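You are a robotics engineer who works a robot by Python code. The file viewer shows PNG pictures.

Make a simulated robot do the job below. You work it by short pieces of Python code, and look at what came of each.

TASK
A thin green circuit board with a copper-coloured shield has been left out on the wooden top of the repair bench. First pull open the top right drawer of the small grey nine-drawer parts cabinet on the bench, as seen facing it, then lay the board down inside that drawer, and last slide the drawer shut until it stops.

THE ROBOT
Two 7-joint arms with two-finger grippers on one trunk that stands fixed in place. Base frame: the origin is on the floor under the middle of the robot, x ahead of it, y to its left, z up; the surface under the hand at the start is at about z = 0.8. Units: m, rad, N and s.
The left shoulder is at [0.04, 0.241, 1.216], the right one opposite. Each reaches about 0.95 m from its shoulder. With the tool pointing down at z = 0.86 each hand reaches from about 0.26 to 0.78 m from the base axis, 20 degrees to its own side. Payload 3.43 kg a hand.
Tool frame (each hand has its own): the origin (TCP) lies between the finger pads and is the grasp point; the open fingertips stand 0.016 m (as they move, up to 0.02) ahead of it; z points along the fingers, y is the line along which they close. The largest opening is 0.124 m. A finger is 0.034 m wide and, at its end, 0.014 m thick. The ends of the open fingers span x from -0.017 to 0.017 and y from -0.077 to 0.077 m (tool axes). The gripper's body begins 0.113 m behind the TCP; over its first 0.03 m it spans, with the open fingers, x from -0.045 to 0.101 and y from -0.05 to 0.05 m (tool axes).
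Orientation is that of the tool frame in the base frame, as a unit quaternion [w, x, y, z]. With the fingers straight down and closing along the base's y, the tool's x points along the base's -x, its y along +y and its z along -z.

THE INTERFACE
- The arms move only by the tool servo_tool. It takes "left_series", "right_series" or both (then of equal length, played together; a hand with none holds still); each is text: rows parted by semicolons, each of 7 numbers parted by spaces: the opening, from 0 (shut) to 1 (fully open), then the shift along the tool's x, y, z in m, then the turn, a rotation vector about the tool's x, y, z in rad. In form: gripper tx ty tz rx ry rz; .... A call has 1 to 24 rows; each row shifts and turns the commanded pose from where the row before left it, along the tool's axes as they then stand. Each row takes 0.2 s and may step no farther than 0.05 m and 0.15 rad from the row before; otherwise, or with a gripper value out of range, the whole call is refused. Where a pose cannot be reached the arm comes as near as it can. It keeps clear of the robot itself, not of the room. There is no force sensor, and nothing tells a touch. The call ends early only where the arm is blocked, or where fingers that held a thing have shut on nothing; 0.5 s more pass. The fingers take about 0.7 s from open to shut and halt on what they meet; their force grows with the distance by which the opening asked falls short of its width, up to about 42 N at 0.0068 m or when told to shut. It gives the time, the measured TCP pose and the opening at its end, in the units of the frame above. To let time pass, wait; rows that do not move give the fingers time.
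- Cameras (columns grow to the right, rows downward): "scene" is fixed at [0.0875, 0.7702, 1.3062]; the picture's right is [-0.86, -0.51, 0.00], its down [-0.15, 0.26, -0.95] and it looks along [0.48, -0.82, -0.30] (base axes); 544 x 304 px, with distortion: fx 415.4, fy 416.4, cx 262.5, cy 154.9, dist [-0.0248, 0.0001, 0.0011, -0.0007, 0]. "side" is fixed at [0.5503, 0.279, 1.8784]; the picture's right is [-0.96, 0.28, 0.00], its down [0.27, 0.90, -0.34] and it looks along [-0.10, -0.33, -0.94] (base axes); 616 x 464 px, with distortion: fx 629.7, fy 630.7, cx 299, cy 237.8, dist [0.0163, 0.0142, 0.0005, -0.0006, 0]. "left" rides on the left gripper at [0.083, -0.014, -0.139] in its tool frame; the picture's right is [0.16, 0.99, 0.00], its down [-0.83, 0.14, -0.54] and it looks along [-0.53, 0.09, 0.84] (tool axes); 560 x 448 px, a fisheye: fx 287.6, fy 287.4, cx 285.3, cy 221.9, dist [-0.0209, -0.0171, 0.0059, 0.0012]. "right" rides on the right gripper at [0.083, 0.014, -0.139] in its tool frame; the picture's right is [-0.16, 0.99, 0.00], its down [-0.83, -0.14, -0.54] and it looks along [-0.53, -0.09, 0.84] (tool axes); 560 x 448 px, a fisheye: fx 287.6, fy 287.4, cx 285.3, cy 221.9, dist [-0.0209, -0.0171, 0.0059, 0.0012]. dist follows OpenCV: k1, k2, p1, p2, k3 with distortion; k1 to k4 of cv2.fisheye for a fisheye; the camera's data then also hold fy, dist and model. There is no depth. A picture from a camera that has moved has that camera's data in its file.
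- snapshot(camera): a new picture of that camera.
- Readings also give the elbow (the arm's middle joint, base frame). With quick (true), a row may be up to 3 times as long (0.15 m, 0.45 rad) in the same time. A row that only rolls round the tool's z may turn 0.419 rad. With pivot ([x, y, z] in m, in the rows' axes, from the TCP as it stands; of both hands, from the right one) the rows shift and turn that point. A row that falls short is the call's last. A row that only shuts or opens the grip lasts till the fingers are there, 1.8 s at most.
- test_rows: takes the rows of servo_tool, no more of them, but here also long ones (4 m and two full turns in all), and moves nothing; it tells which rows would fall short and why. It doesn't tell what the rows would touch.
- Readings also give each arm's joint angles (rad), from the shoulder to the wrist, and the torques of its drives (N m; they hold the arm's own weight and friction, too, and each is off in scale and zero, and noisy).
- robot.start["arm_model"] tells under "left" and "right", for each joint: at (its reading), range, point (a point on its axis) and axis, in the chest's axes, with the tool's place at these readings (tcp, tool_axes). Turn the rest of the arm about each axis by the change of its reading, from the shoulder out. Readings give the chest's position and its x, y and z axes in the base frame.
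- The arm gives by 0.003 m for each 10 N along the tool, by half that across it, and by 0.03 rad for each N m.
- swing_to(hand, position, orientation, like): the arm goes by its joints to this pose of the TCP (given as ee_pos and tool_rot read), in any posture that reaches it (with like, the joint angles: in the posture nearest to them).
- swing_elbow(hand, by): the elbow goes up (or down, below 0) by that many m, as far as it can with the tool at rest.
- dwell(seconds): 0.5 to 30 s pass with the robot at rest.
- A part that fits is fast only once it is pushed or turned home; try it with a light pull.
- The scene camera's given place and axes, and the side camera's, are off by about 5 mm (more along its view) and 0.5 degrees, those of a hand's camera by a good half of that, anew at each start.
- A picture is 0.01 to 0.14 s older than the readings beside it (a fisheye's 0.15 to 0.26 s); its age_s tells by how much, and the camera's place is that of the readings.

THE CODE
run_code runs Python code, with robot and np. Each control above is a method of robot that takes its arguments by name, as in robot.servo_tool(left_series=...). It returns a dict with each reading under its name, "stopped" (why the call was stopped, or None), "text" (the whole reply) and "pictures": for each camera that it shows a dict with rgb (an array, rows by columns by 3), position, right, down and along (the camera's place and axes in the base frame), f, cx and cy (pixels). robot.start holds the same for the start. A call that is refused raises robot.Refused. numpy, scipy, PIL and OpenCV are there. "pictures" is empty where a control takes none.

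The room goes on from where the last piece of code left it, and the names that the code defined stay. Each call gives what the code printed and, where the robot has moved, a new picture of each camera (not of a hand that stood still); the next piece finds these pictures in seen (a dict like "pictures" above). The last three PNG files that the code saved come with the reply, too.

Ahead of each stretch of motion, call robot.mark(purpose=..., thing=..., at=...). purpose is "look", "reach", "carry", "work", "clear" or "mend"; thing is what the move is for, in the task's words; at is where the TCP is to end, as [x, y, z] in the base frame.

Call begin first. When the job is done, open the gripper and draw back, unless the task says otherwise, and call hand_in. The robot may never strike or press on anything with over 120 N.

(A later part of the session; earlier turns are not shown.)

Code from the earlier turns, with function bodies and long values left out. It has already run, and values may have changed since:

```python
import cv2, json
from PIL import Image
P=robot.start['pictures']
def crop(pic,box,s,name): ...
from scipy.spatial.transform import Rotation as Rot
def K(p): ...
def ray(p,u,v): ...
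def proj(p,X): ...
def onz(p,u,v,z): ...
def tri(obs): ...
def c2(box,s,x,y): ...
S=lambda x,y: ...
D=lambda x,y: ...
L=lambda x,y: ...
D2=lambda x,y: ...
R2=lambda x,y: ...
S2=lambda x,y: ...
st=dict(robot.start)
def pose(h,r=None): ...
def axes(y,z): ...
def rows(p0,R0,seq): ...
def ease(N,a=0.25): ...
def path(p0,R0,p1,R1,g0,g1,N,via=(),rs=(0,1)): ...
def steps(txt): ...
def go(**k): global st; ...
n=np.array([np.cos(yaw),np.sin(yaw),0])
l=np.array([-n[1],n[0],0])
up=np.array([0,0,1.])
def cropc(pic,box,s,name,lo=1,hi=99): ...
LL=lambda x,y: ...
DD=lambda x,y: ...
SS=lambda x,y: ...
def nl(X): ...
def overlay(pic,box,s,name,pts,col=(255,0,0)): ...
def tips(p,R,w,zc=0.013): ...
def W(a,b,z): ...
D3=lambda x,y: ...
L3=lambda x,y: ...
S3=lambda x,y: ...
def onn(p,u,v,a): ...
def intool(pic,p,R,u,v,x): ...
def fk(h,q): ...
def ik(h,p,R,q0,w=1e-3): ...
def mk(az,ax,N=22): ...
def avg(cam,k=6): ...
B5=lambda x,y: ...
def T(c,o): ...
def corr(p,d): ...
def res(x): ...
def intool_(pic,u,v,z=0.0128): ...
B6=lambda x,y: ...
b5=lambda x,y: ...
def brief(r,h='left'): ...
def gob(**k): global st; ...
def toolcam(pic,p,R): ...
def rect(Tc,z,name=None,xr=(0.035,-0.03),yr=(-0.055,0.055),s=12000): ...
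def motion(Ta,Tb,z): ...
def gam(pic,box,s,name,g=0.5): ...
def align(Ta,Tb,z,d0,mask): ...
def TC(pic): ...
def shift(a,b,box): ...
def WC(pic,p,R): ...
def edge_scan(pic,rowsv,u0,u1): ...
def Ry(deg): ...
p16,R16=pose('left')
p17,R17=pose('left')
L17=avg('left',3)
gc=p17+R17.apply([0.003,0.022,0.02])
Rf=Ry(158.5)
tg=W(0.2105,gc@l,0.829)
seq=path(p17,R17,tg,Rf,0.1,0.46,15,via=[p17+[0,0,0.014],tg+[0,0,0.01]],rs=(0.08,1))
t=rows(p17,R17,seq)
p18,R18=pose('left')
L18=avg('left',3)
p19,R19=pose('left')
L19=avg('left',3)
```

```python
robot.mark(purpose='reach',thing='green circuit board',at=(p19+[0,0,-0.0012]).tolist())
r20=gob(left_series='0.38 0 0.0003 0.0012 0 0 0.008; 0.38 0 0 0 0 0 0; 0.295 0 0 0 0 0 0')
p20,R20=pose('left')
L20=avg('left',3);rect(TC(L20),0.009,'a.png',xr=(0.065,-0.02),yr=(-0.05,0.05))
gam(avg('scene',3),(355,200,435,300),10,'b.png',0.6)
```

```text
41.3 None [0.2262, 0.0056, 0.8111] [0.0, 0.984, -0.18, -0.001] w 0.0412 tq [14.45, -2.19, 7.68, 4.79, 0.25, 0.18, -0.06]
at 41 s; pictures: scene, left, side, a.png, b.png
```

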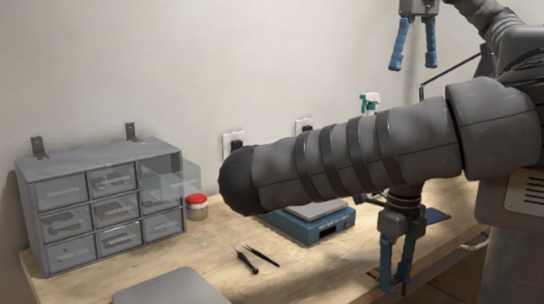

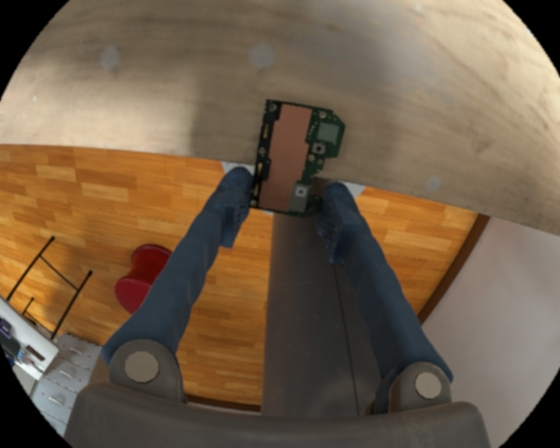

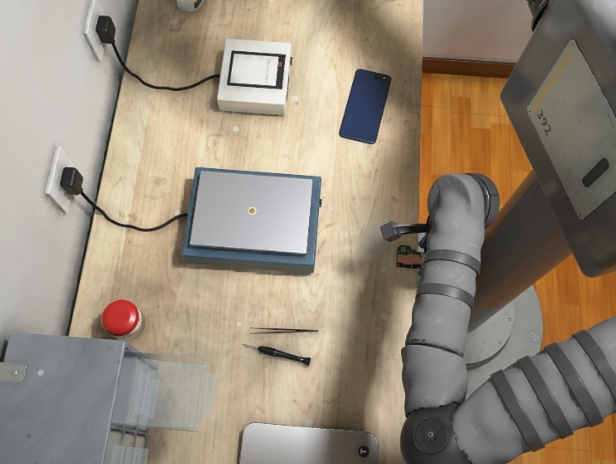

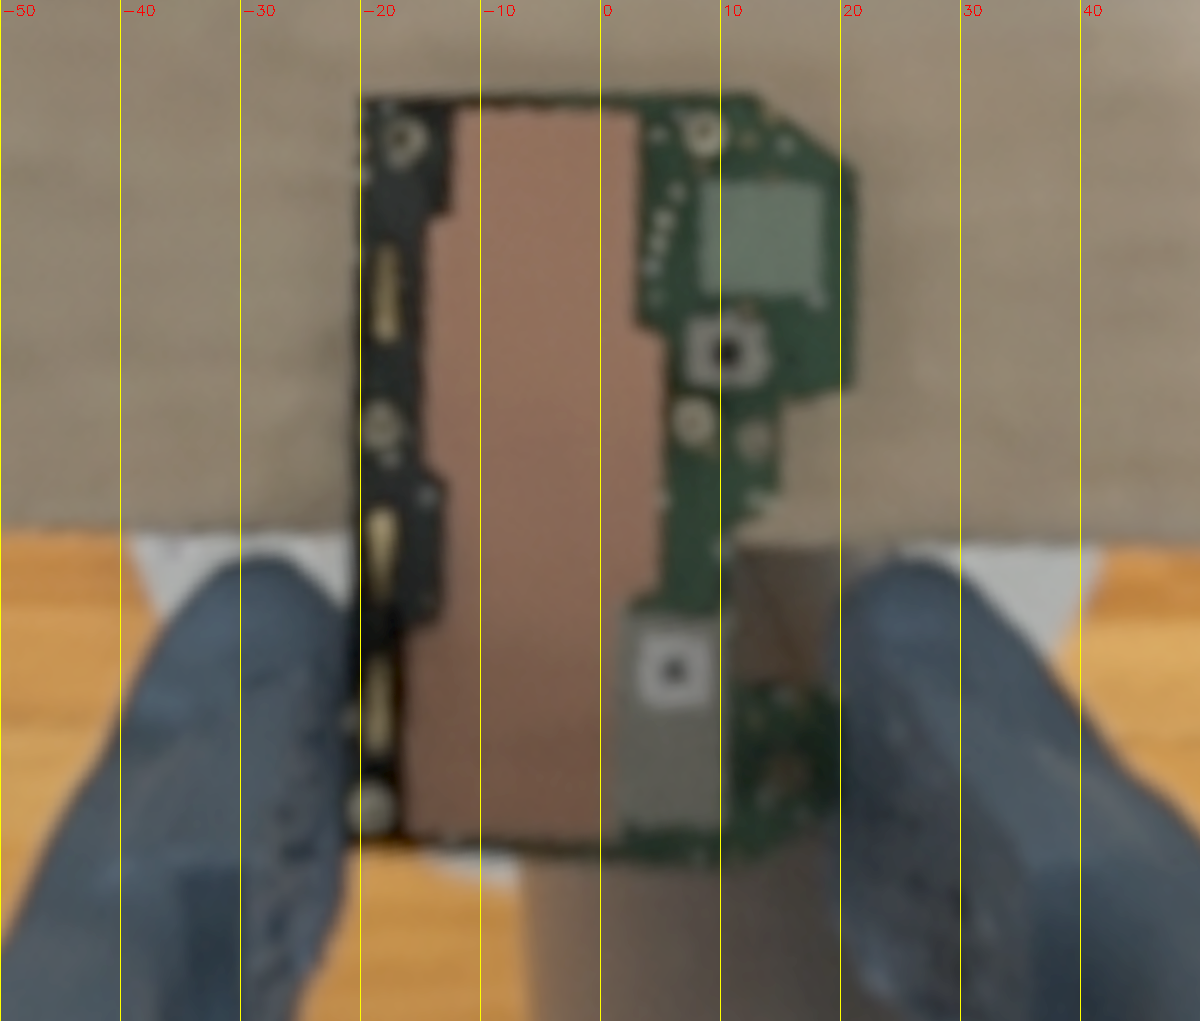

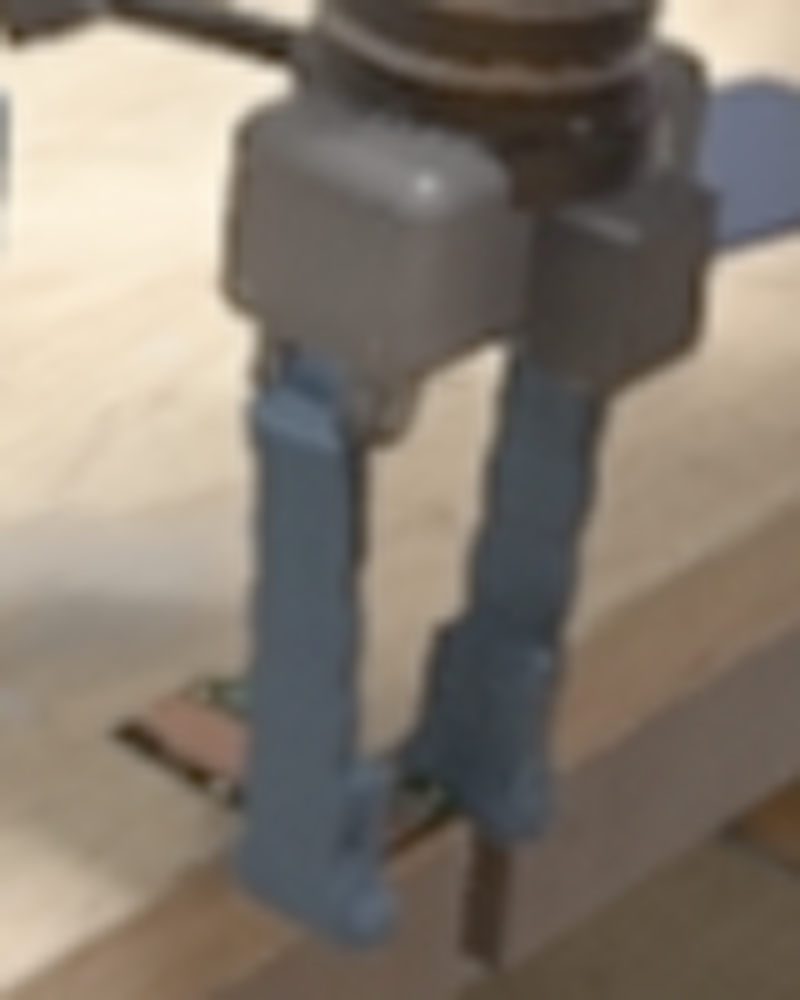

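```python
T20=TC(L20);a=L20['rgb'].astype(float);blue=(a[...,2]-a[...,0])>-20
for v in (200,215,230,245,260,275):
    us=np.nonzero(blue[v,330:440])[0];u=330+us.max()+.5
    o,d=ray(T20,u,v);print(v,u,(o+d*(0.010-o[0])/d[0]).round(4))
Rp=Rot.from_rotvec(np.radians(6)*l)*Ry(158.1)
print(Rp.as_matrix().round(3))
above=W(0.588,0.375,1.052);down=W(0.588,0.375,0.974)
p_l=p20+[0,0,0.022]
seq=[(p20+[0,0,z],R20,0.295) for z in(0.003,0.010,0.022)]+path(p_l,R20,above,Rp,0.295,0.295,18,via=[W(0.27,0.17,1.0),W(0.50,0.33,1.08)])+[(down,Rp,0.295)]
print([nl(s_[0]).round(3).tolist() for s_ in seq])
print(robot.test_rows(left_series=rows(p20,R20,seq))['text'])
```

```text
200 353.5 [0.01   0.0368 0.0072]
215 359.5 [ 0.01    0.0366 -0.0093]
230 368.5 [ 0.01    0.0383 -0.0227]
245 378.5 [ 0.01    0.0404 -0.0343]
260 384.5 [ 0.01    0.0403 -0.0449]
275 394.5 [ 0.01    0.0423 -0.0542]
[[ 0.923 -0.373 -0.097]
 [-0.371 -0.928  0.038]
 [-0.105  0.001 -0.995]]
[[0.209, 0.087, 0.814], [0.209, 0.087, 0.821], [0.209, 0.087, 0.833], [0.21, 0.089, 0.837], [0.215, 0.095, 0.848], [0.224, 0.105, 0.866], [0.238, 0.12, 0.89], [0.259, 0.141, 0.918], [0.283, 0.162, 0.943], [0.309, 0.184, 0.966], [0.336, 0.206, 0.986], [0.365, 0.228, 1.004], [0.396, 0.25, 1.019], [0.427, 0.273, 1.032], [0.459, 0.295, 1.043], [0.492, 0.317, 1.052], [0.526, 0.339, 1.056], [0.553, 0.356, 1.057], [0.572, 0.367, 1.056], [0.584, 0.373, 1.053], [0.588, 0.375, 1.052], [0.588, 0.375, 0.974]]
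every row is in reach
at 41 s; pictures: scene, side
```

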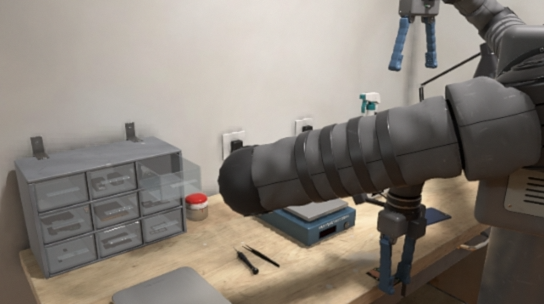

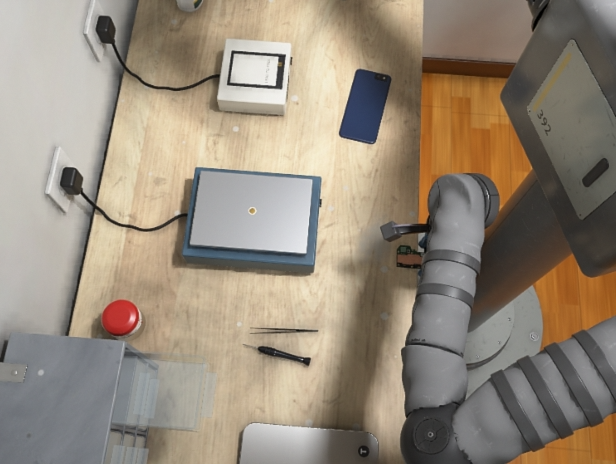

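```python
p_l=W(0.222,0.097,0.840)
seq=[(p20+[0,0,0.003],R20,0.295),(p20+[0,0,0.010],R20,0.295),(p20+[0,0,0.020]+0.001*n,R20,0.295),(p_l-W(0.005,0.004,0.003),R20,0.295),(p_l,R20,0.295)]
robot.mark(purpose='carry',thing='green circuit board',at=above.tolist())
r21=gob(left_series=rows(p20,R20,seq))
L21=avg('left',2)
for nm,b in dict(white=(291,181,311,201),chip=(312,118,340,150)).items(): print(nm,shift(L20,L21,b))
```

```text
42.8 None [0.2428, 0.0107, 0.8381] [0.0, 0.983, -0.181, -0.001] w 0.0412 tq [15.03, -1.28, 8.13, 3.82, 0.26, 0.04, -0.16]
white [0.25 0.02]
chip [ 0.02 -0.11]
at 43 s; pictures: scene, left, side
```

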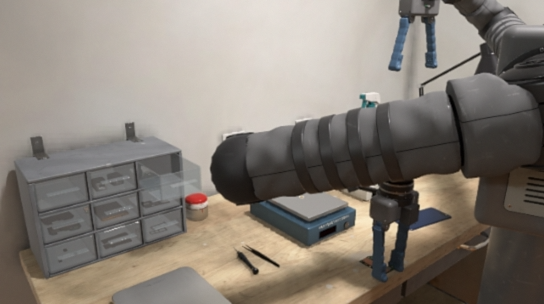

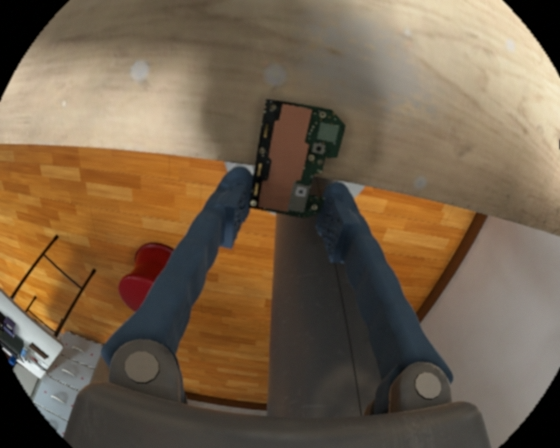

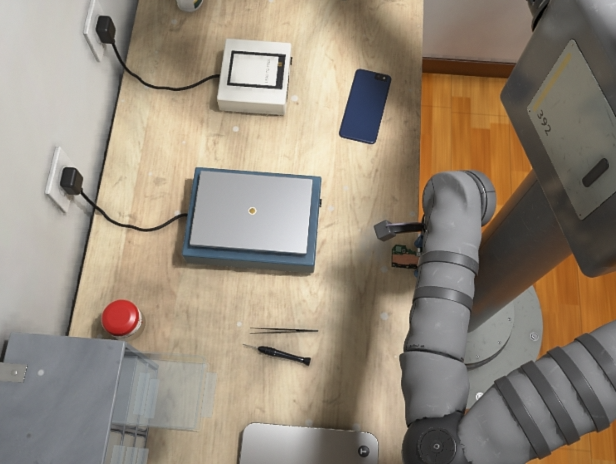

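```python
p21,R21=pose('left')
above=W(0.589,0.375,1.047)
seq=path(p21,R21,above,Rp,0.295,0.295,19,via=[W(0.29,0.18,1.0),W(0.50,0.34,1.085)])
t=rows(p21,R21,seq);print(steps(t))
r22=gob(left_series=t)
p22,R22=pose('left');print(nl(p22),(R22*Rp.inv()).as_rotvec(),st['left_joint angles'],st['left_elbow'])
L22=avg('left',3)
for nm,b in dict(white=(291,181,311,201),chip=(312,118,340,150)).items(): print(nm,shift(L20,L22,b))
def rectw(pic,z,name,nr=(0.69,0.52),lr=(0.46,0.29),s=6000):
    ls=np.arange(lr[0],lr[1],-1/s);ns=np.arange(nr[0],nr[1],-1/s);Lg,Ng=np.meshgrid(ls,ns)
    X=Ng.ravel()[:,None]*n+Lg.ravel()[:,None]*l+z*up;uv=proj(pic,X).astype(np.float32)
    a=cv2.remap(pic['rgb'],uv[:,0].reshape(Ng.shape),uv[:,1].reshape(Ng.shape),cv2.INTER_CUBIC).astype(float)
    a0,a1=np.percentile(a,[3,99.5]);a=np.ascontiguousarray((np.clip((a-a0)/(a1-a0),0,1)*255).astype(np.uint8))
    for v in np.arange(0.30,0.46,0.01):
        u=int((lr[0]-v)*s);cv2.line(a,(u,0),(u,14),(255,0,0),1);cv2.putText(a,'%d'%round(v*1000),(u-14,28),0,.45,(255,0,0),1)
    for v in np.arange(0.53,0.69,0.01):
        u=int((nr[0]-v)*s);cv2.line(a,(0,u),(14,u),(255,0,0),1);cv2.putText(a,'%d'%round(v*1000),(16,u+4),0,.45,(255,0,0),1)
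    Image.fromarray(a).save(name)
rectw(WC(L22,p22,R22),1.011,'a.png')
```

```text
(19, np.float64(0.0374), np.float64(0.007))
47.0 None [0.685, 0.1375, 1.0477] [-0.01, 0.981, -0.188, -0.051] w 0.0412 tq [26.41, 0.18, 6.09, -1.68, 0.28, 0.07, -0.11]
[0.5889 0.3759 1.0477] [ 0.0013212  -0.00133066  0.00344646] [1.77, 0.129, -1.855, 0.648, -1.932, 2.066, -0.585] [0.4014, 0.2595, 1.2793]
white [ 65.36 118.68]
chip [-0.49 -0.27]
at 47 s; pictures: scene, left, side, a.png
```

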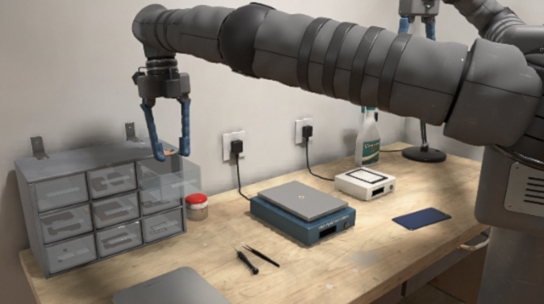

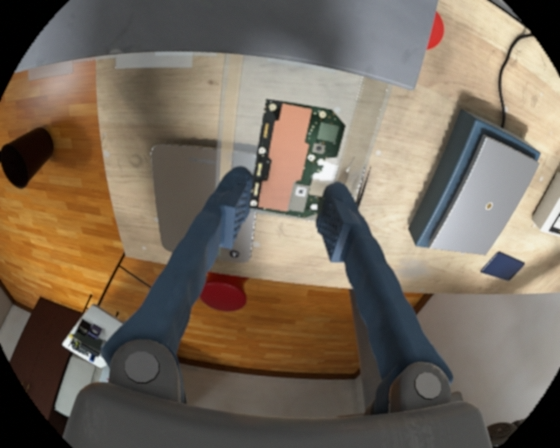

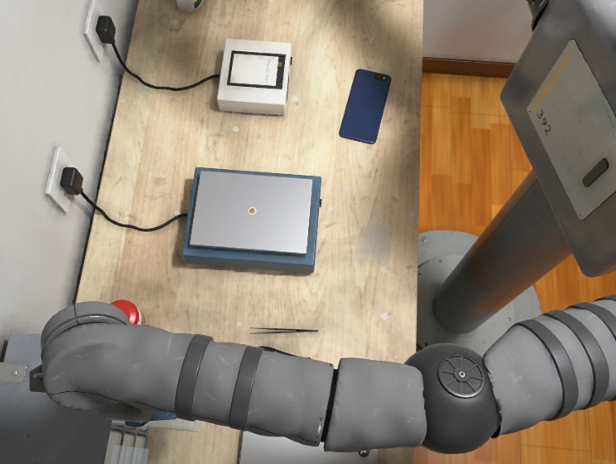

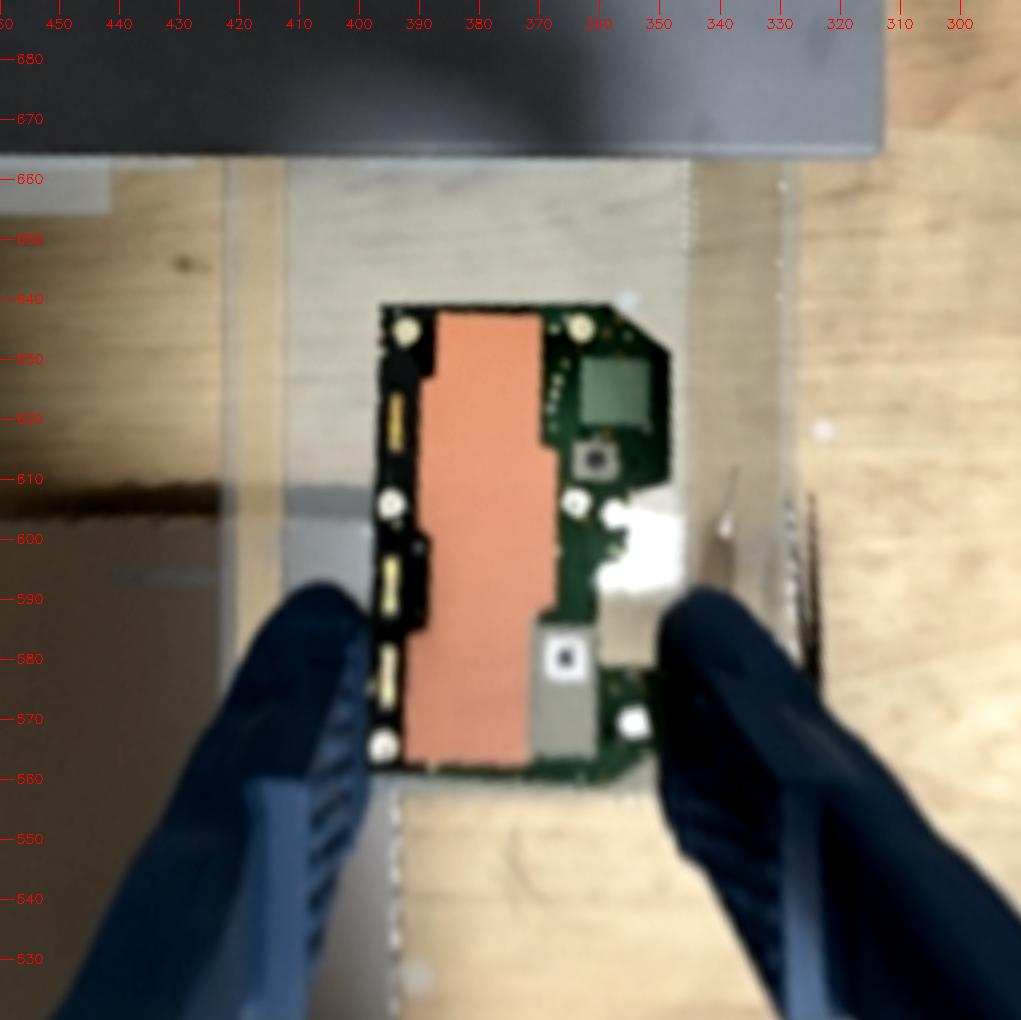

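```python
down=W(0.5915,0.3748,0.973)
robot.mark(purpose='carry',thing='green circuit board',at=down.tolist())
r23=gob(left_series=rows(p22,R22,path(p22,R22,down,Rp,0.295,0.295,9)))
p23,R23=pose('left');print(nl(p23))
L23=avg('left',3);rectw(WC(L23,p23,R23),1.011,'a.png')
cropc(avg('scene',4),(125,135,225,225),10,'b.png')
```

```text
49.0 None [0.6883, 0.1352, 0.9743] [-0.008, 0.981, -0.188, -0.053] w 0.0412 tq [25.31, -1.09, 6.25, -1.13, 0.41, 0.07, -0.16]
[0.5928 0.375  0.9743]
at 49 s; pictures: scene, left, side, a.png, b.png
```

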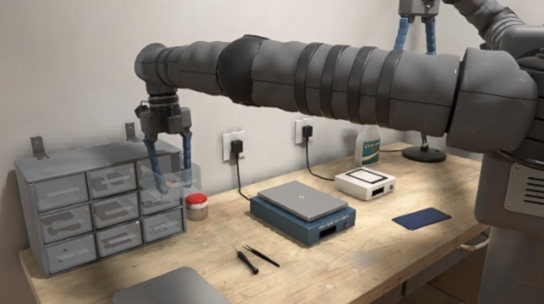

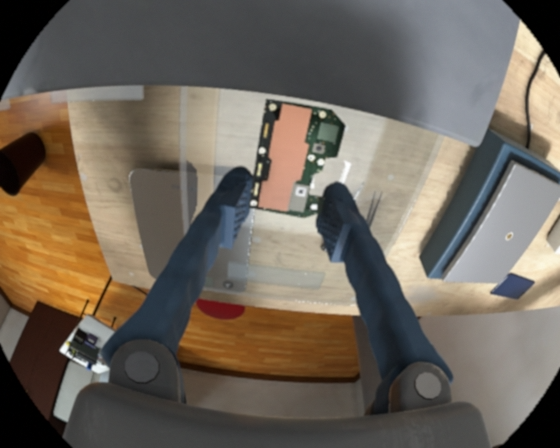

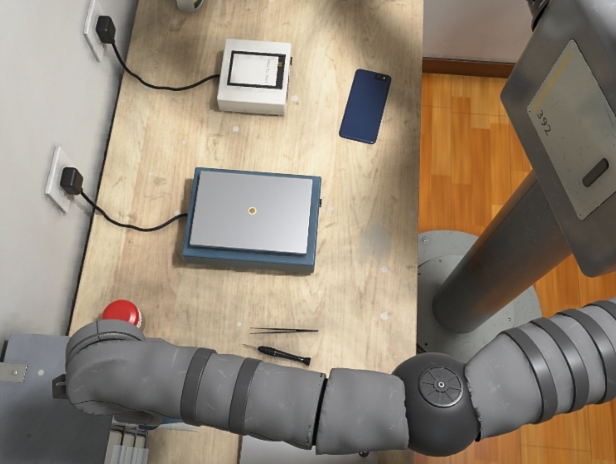

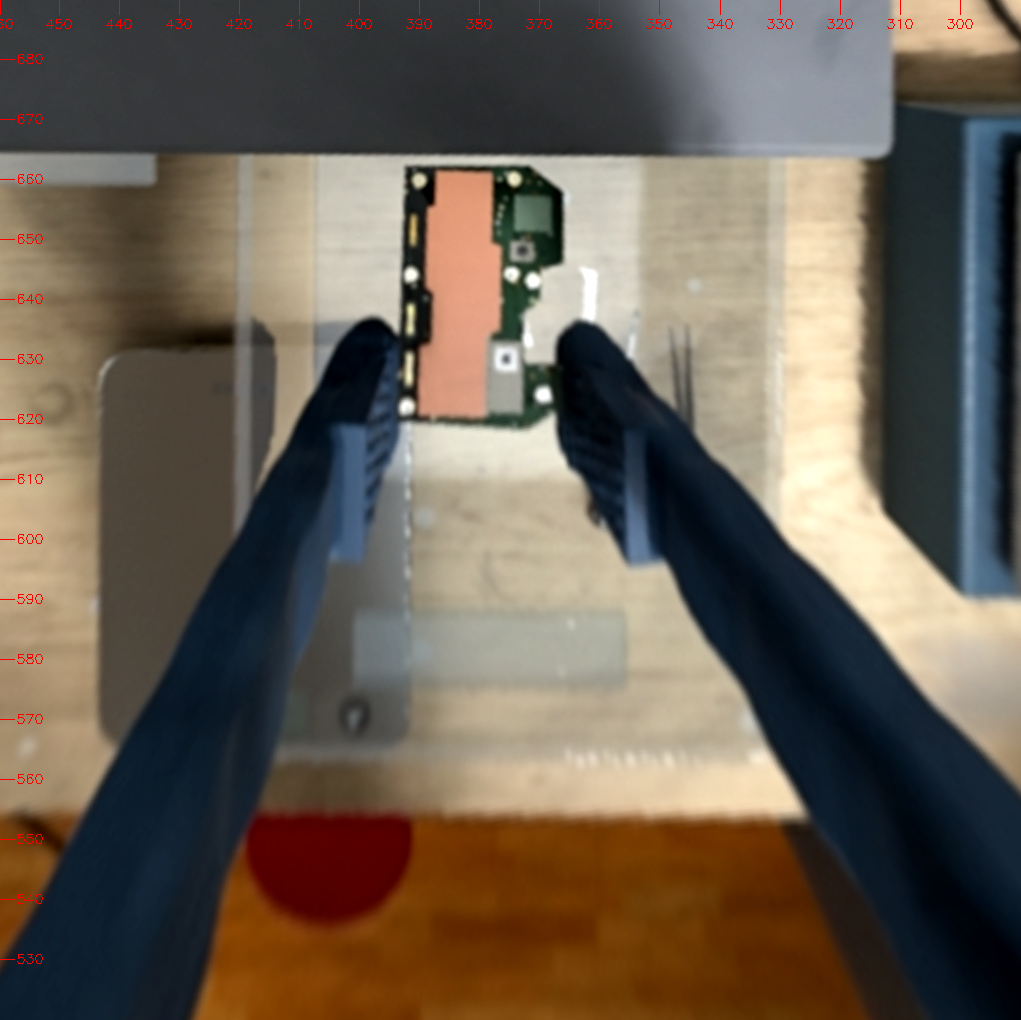

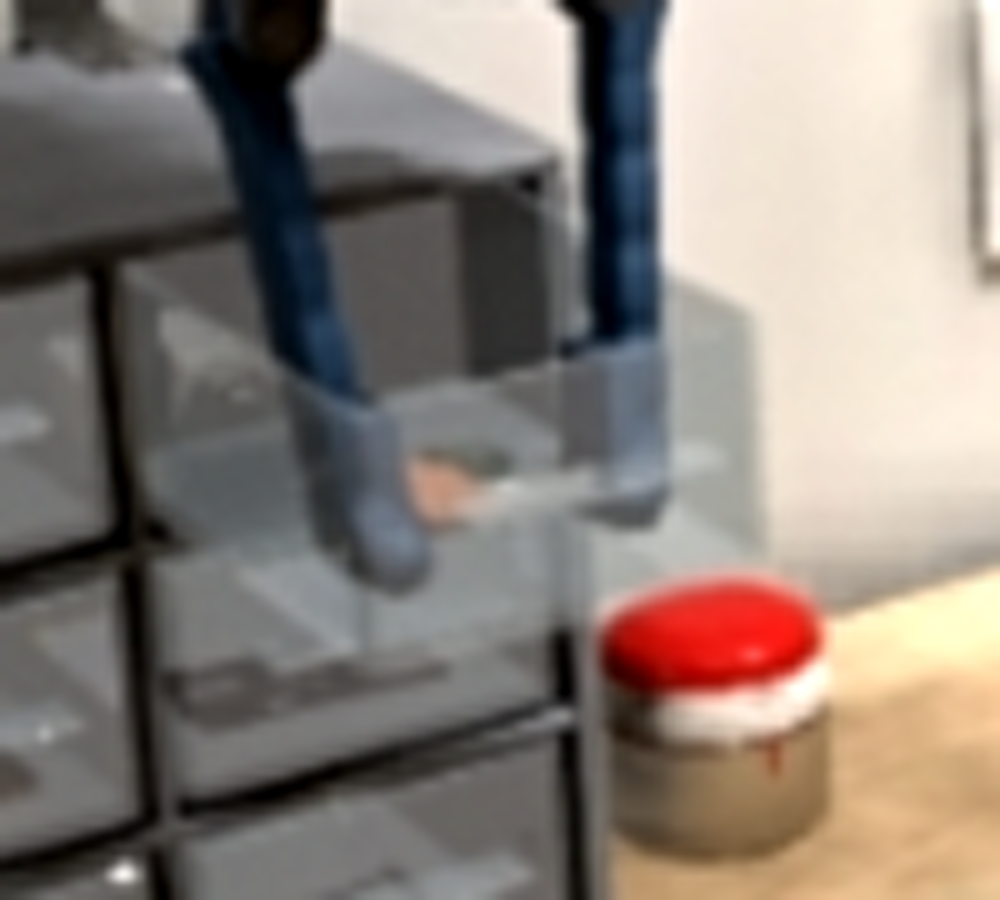

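```python
d=R23.inv().apply([0,0,-0.002])
robot.mark(purpose='carry',thing='green circuit board',at=(p23-[0,0,0.004]).tolist())
r24=gob(left_series='; '.join(['0.295 %.5f %.5f %.5f 0 0 0'%tuple(d)]*2))
robot.mark(purpose='clear',thing='green circuit board',at=pose('left')[0].tolist())
r25=gob(left_series='0.39 0 0 0 0 0 0')
p25,R25=pose('left');print(nl(p25))
L25=avg('left',3);rectw(WC(L25,p25,R25),0.952,'a.png')
cropc(avg('scene',4),(125,135,225,225),10,'b.png')
```

```text
49.5 None [0.6882, 0.1351, 0.974] [-0.009, 0.98, -0.191, -0.051] w 0.0412 tq [20.36, -1.3, 5.14, 0.34, 0.76, 0.0, -0.2]
50.4 None [0.6877, 0.1322, 0.9736] [-0.01, 0.98, -0.192, -0.052] w 0.0482 tq [19.88, 1.75, 3.7, -2.34, -0.74, -0.64, -0.19]
[0.5934 0.3719 0.9736]
at 50 s; pictures: scene, left, side, a.png, b.png
```

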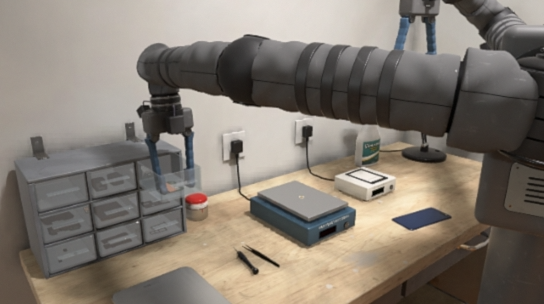

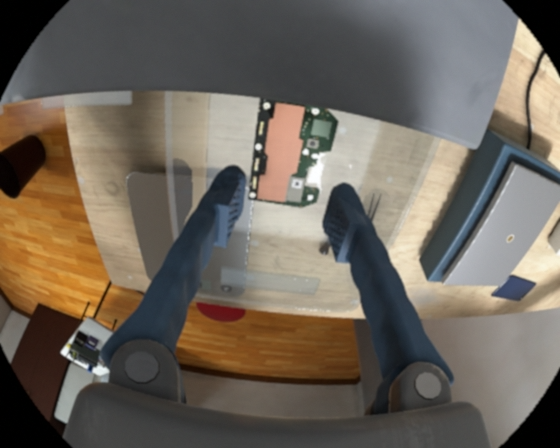

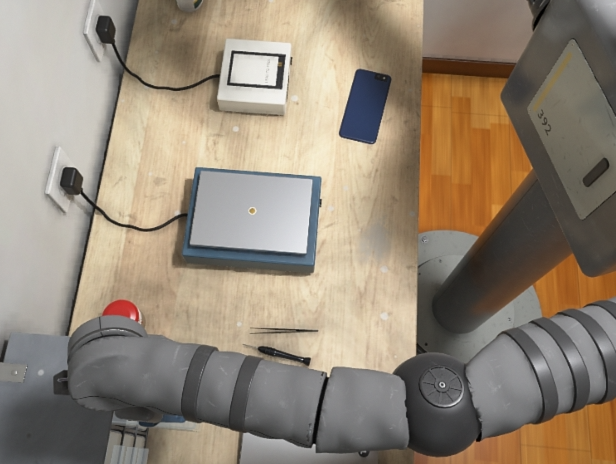

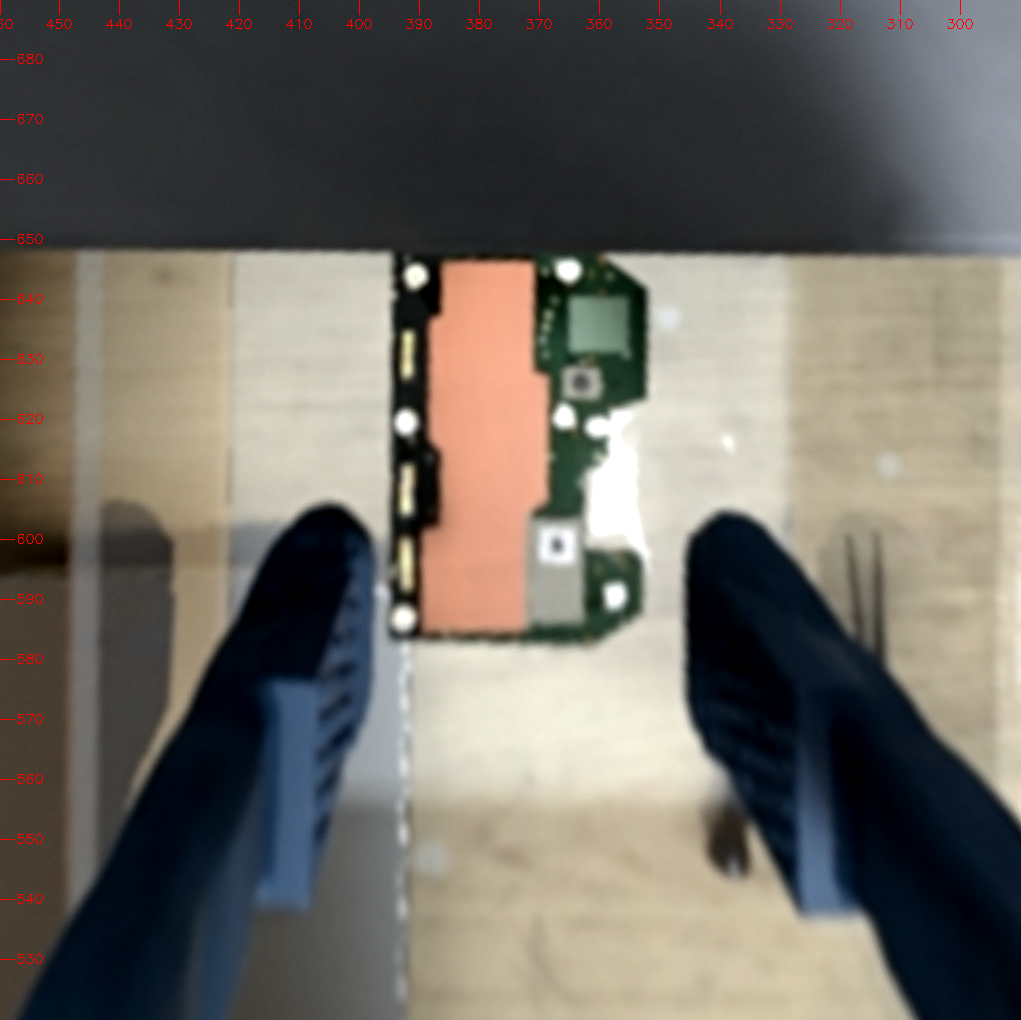

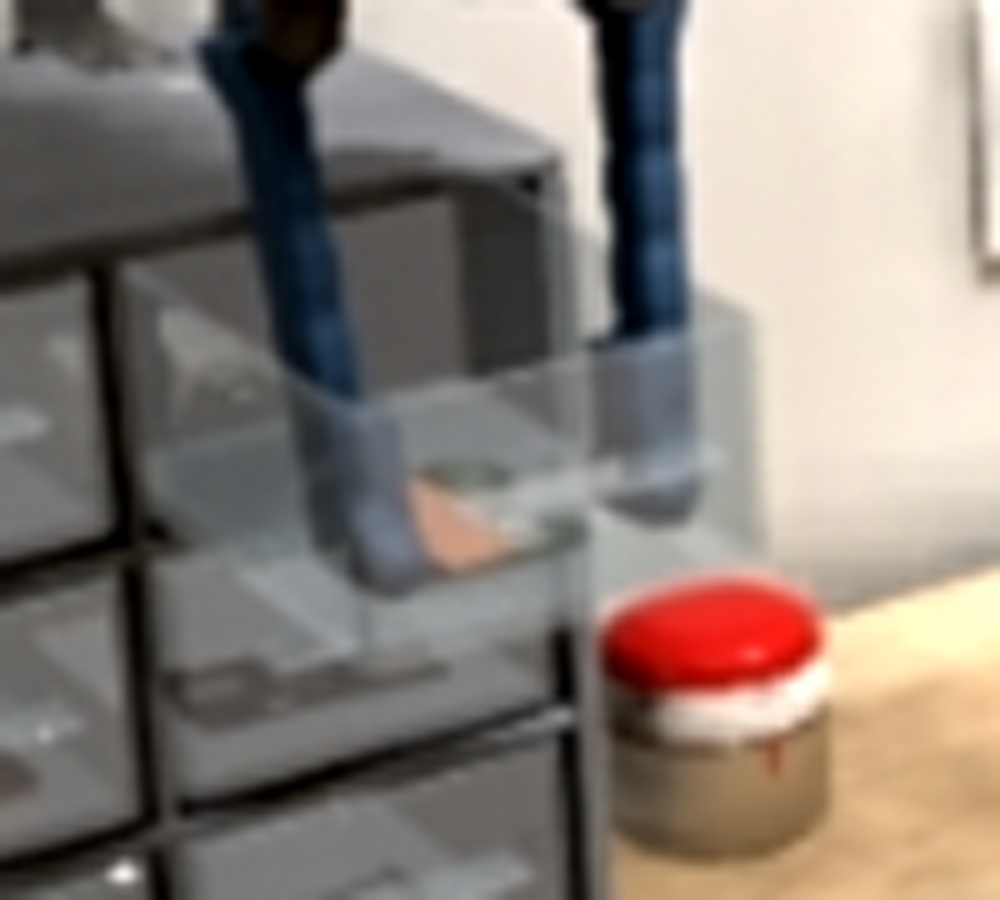

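```python
c0=W(0.592,0.375,0.9700)
Rq=Rot.from_rotvec(np.radians(-18)*l)*Ry(158.1)
top=W(0.592,0.375,1.02);pre2=W(0.522,0.375,1.0085)
seq=[(c0+[0,0,z],Rp,0.39) for z in(0.005,0.015,0.031,0.05)]
arc=[W(0.589,0.375,1.038),W(0.577,0.375,1.049),W(0.559,0.375,1.052),W(0.540,0.375,1.049),W(0.526,0.375,1.040),W(0.520,0.375,1.026),W(0.520,0.375,1.014),pre2]
for i,p in enumerate(arc): seq.append((p,Rot.from_rotvec(np.radians(6-24*(i+1)/len(arc))*l)*Ry(158.1),0.39))
t=rows(c0,Rp,seq)
chk=robot.test_rows(left_series=rows(c0,Rp,seq+[(W(0.648,0.374,1.0085),Rq,0.39)]))['text'];print(steps(t),chk)
if chk.startswith('every'):
    robot.mark(purpose='reach',thing='front of the top right drawer',at=pre2.tolist())
    r26=gob(left_series=t)
    p26,R26=pose('left');print(nl(p26))
    cropc(avg('scene',4),(125,135,225,225),10,'b.png')
```

```text
(12, np.float64(0.0192), np.float64(0.052)) every row is in reach
53.3 None [0.6218, 0.1615, 1.0056] [0.028, 0.97, -0.189, 0.152] w 0.0487 tq [20.98, -0.1, 10.44, 0.67, 0.05, -0.3, -0.1]
[0.5213 0.3754 1.0056]
at 53 s; pictures: scene, left, side, b.png
```

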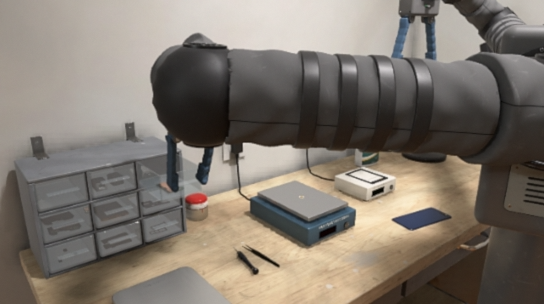

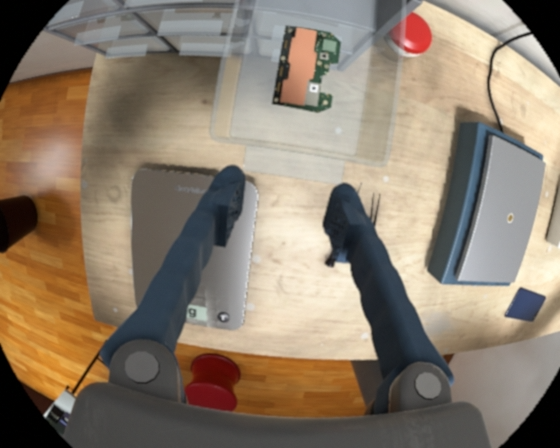

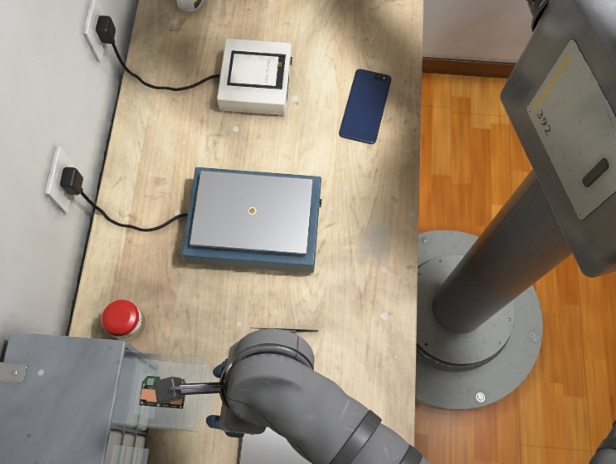

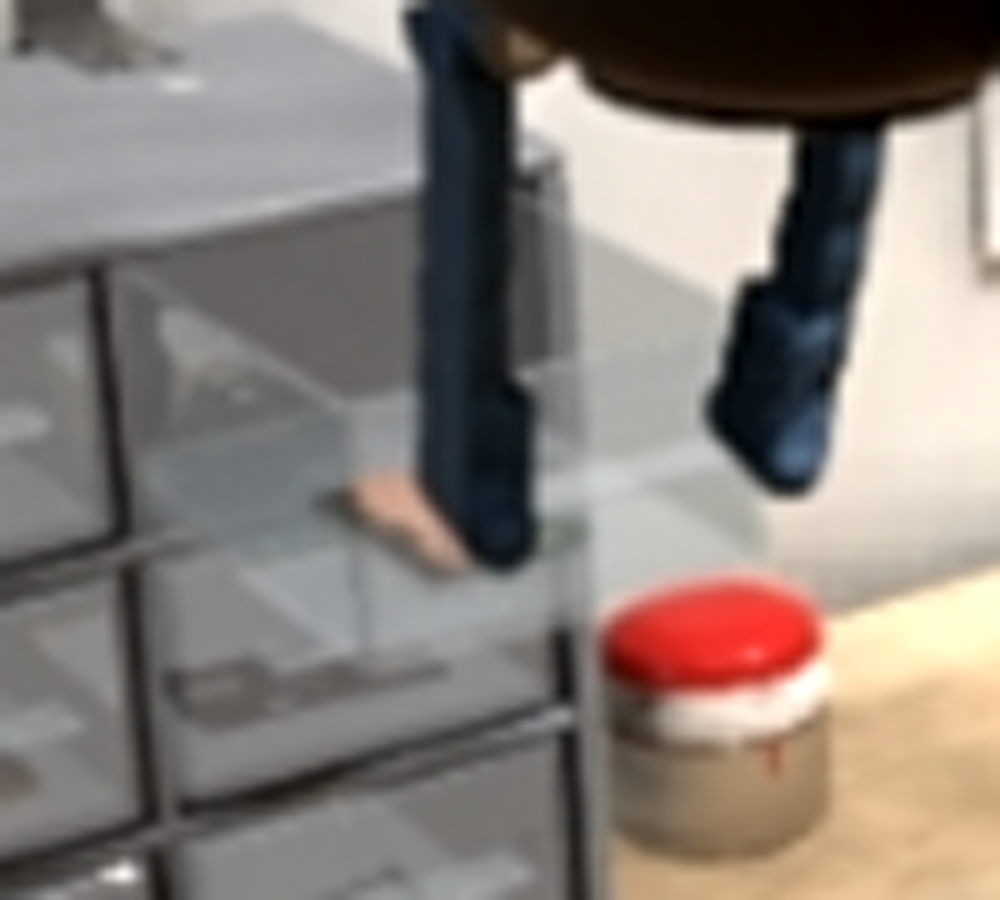

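```python
end=W(0.6435,0.3738,1.0075)
seq=path(p26,R26,end,R26,0.39,0.39,14,via=[W(0.524,0.3754,1.0085),W(0.54,0.375,1.008)])
robot.mark(purpose='work',thing='top right drawer (slide shut)',at=end.tolist())
r27=gob(left_series=rows(p26,R26,seq))
p27,R27=pose('left');print(nl(p27),st['left_joint angles'])
q=np.array(st['left_joint angles']);p,R,PT,AX=fk('left',q)
print('torque per N of push',[round(float(np.cross(p-c,n)@a),3) for c,a in zip(PT,AX)])
L27=avg('left',3);cropc(L27,(120,90,450,290),4,'a.png')
cropc(avg('scene',4),(125,135,225,225),10,'b.png')
```

```text
56.5 None [0.7358, 0.1145, 1.0089] [0.028, 0.97, -0.188, 0.151] w 0.0487 tq [26.27, -0.6, 8.66, 0.47, 0.11, -0.31, -0.07]
[0.6446 0.3728 1.0089] [1.632, 0.347, -1.609, 1.061, -2.065, 1.538, -0.108]
torque per N of push [0.193, -0.128, 0.143, -0.095, -0.079, -0.201, 0.0]
at 57 s; pictures: scene, left, side, a.png, b.png
```

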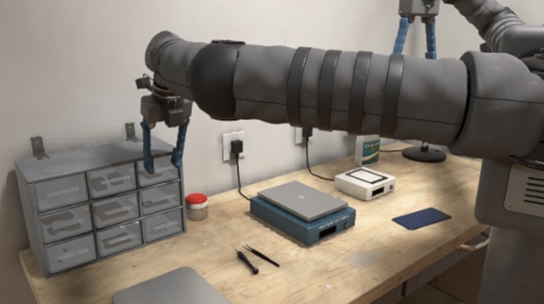

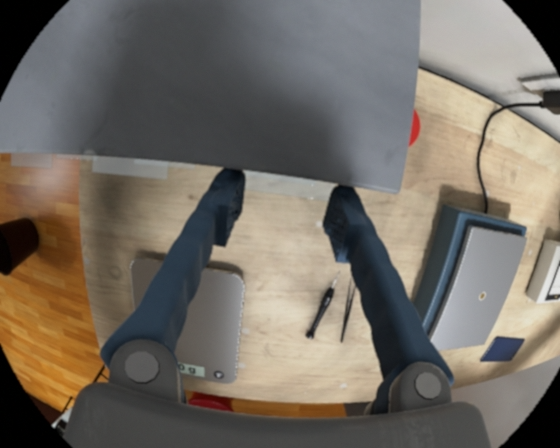

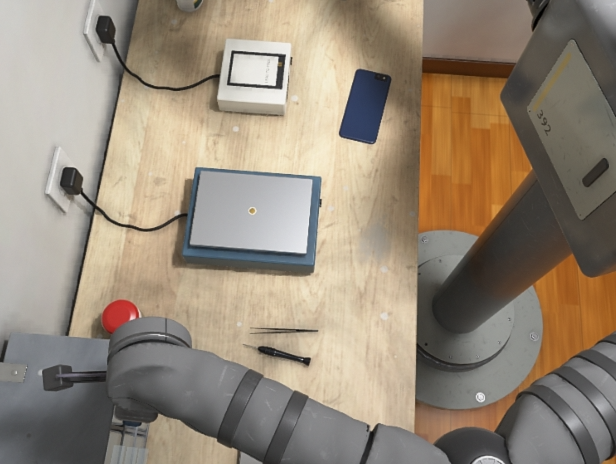

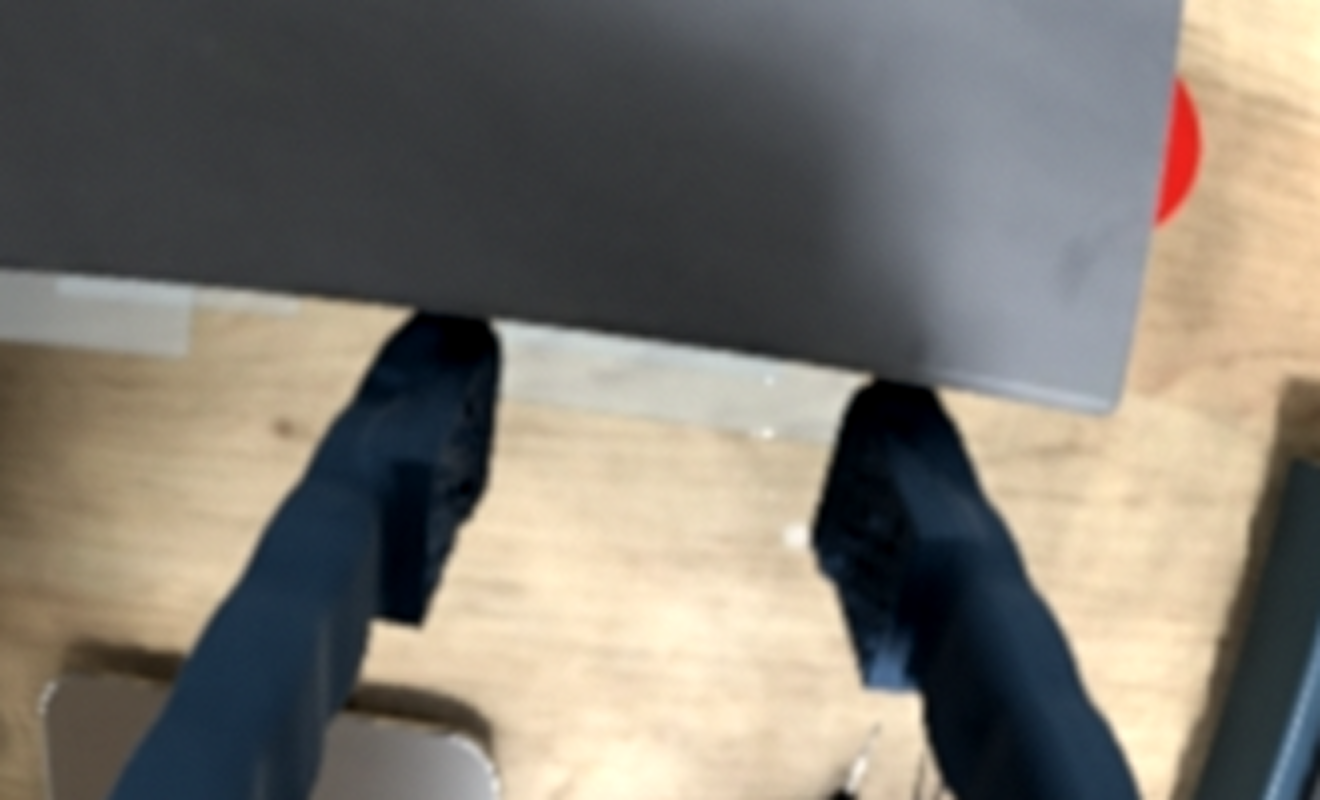

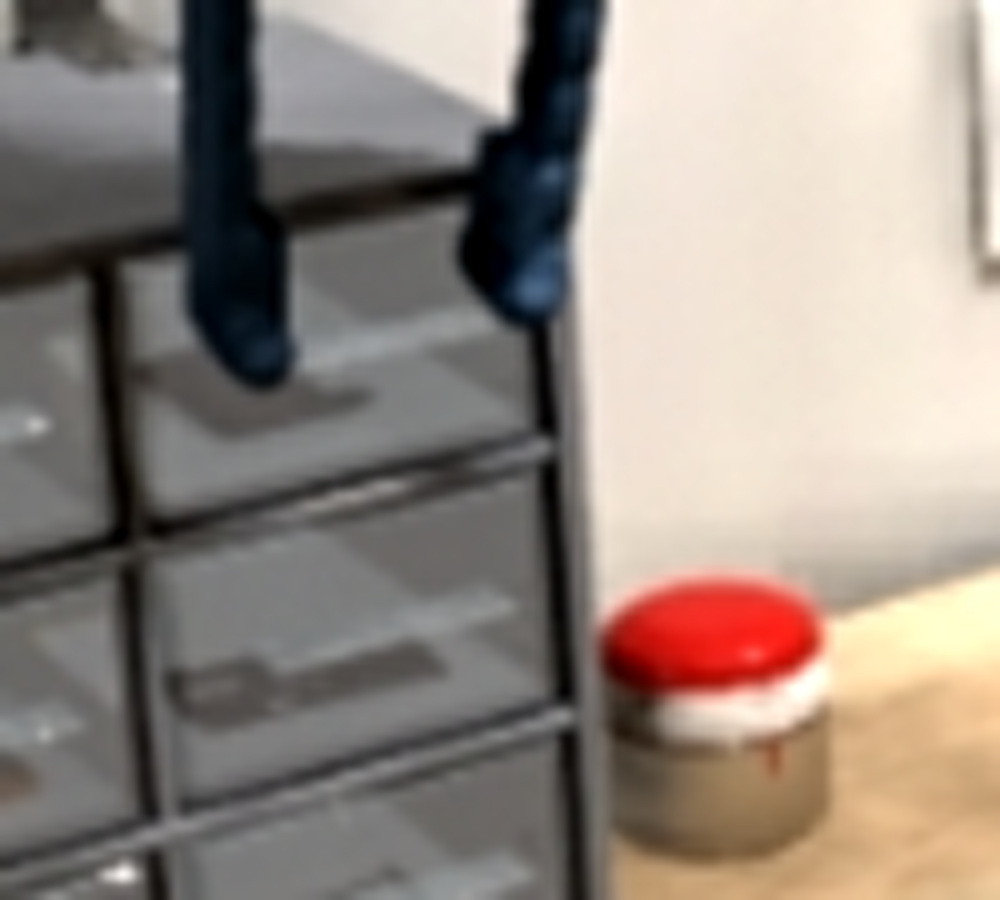

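```python
d=R27.inv().apply(0.0015*n)
robot.mark(purpose='work',thing='top right drawer (slide shut)',at=(p27+0.002*n).tolist())
r28=gob(left_series='; '.join(['0.39 %.5f %.5f %.5f 0 0 0'%tuple(d)]*2))
p28,R28=pose('left');print(nl(p28))
L28=avg('left',3);rectw(WC(L28,p28,R28),0.9845,'a.png',nr=(0.69,0.61),lr=(0.53,0.31))
```

```text
57.2 None [0.7363, 0.1142, 1.0089] [0.028, 0.97, -0.187, 0.152] w 0.0487 tq [25.64, -2.11, 9.06, -0.48, -0.18, -1.3, -0.3]
[0.6452 0.3727 1.0089]
at 57 s; pictures: scene, side, a.png
```

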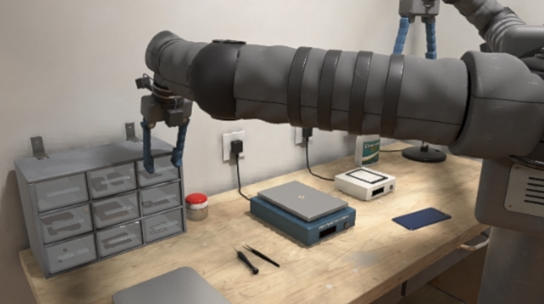

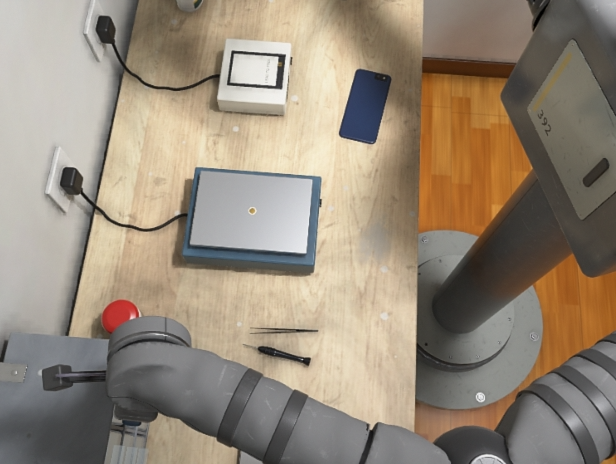

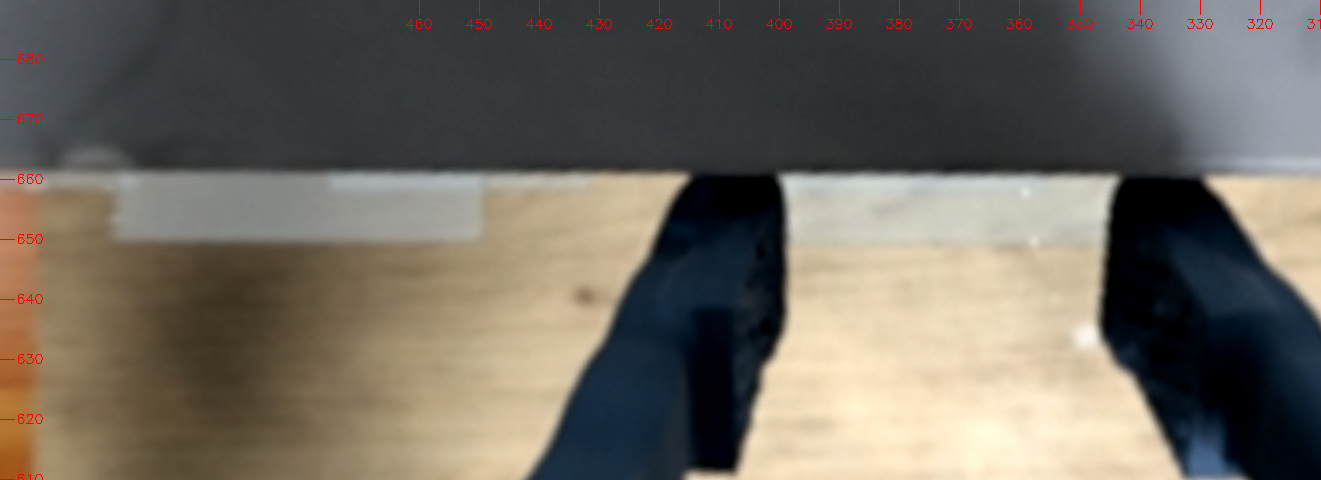

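```python
end=W(0.45,0.36,1.09)
seq=path(p28,R28,end,R28,0.39,0.39,11,via=[W(0.55,0.373,1.01)])
seq=[(p,R,0.39 if i<3 else min(1,0.39+0.15*(i-2))) for i,(p,R,g_) in enumerate(seq)]
robot.mark(purpose='clear',thing='top right drawer',at=end.tolist())
r29=gob(left_series=rows(p28,R28,seq))
Sf,Df=avg('scene',3),avg('side',3)
cropc({'rgb':np.hstack([P['side']['rgb'][330:464,100:180],Df['rgb'][330:464,100:180]])},(0,0,160,134),7,'a.png')
cropc(Sf,(0,110,220,304),5,'b.png')
```

```text
60.0 None [0.5512, 0.1741, 1.0888] [0.028, 0.97, -0.187, 0.152] w 0.1228 tq [17.9, -1.54, 10.32, -0.65, -0.05, -0.25, -0.07]
at 60 s; pictures: scene, left, side, a.png, b.png
```

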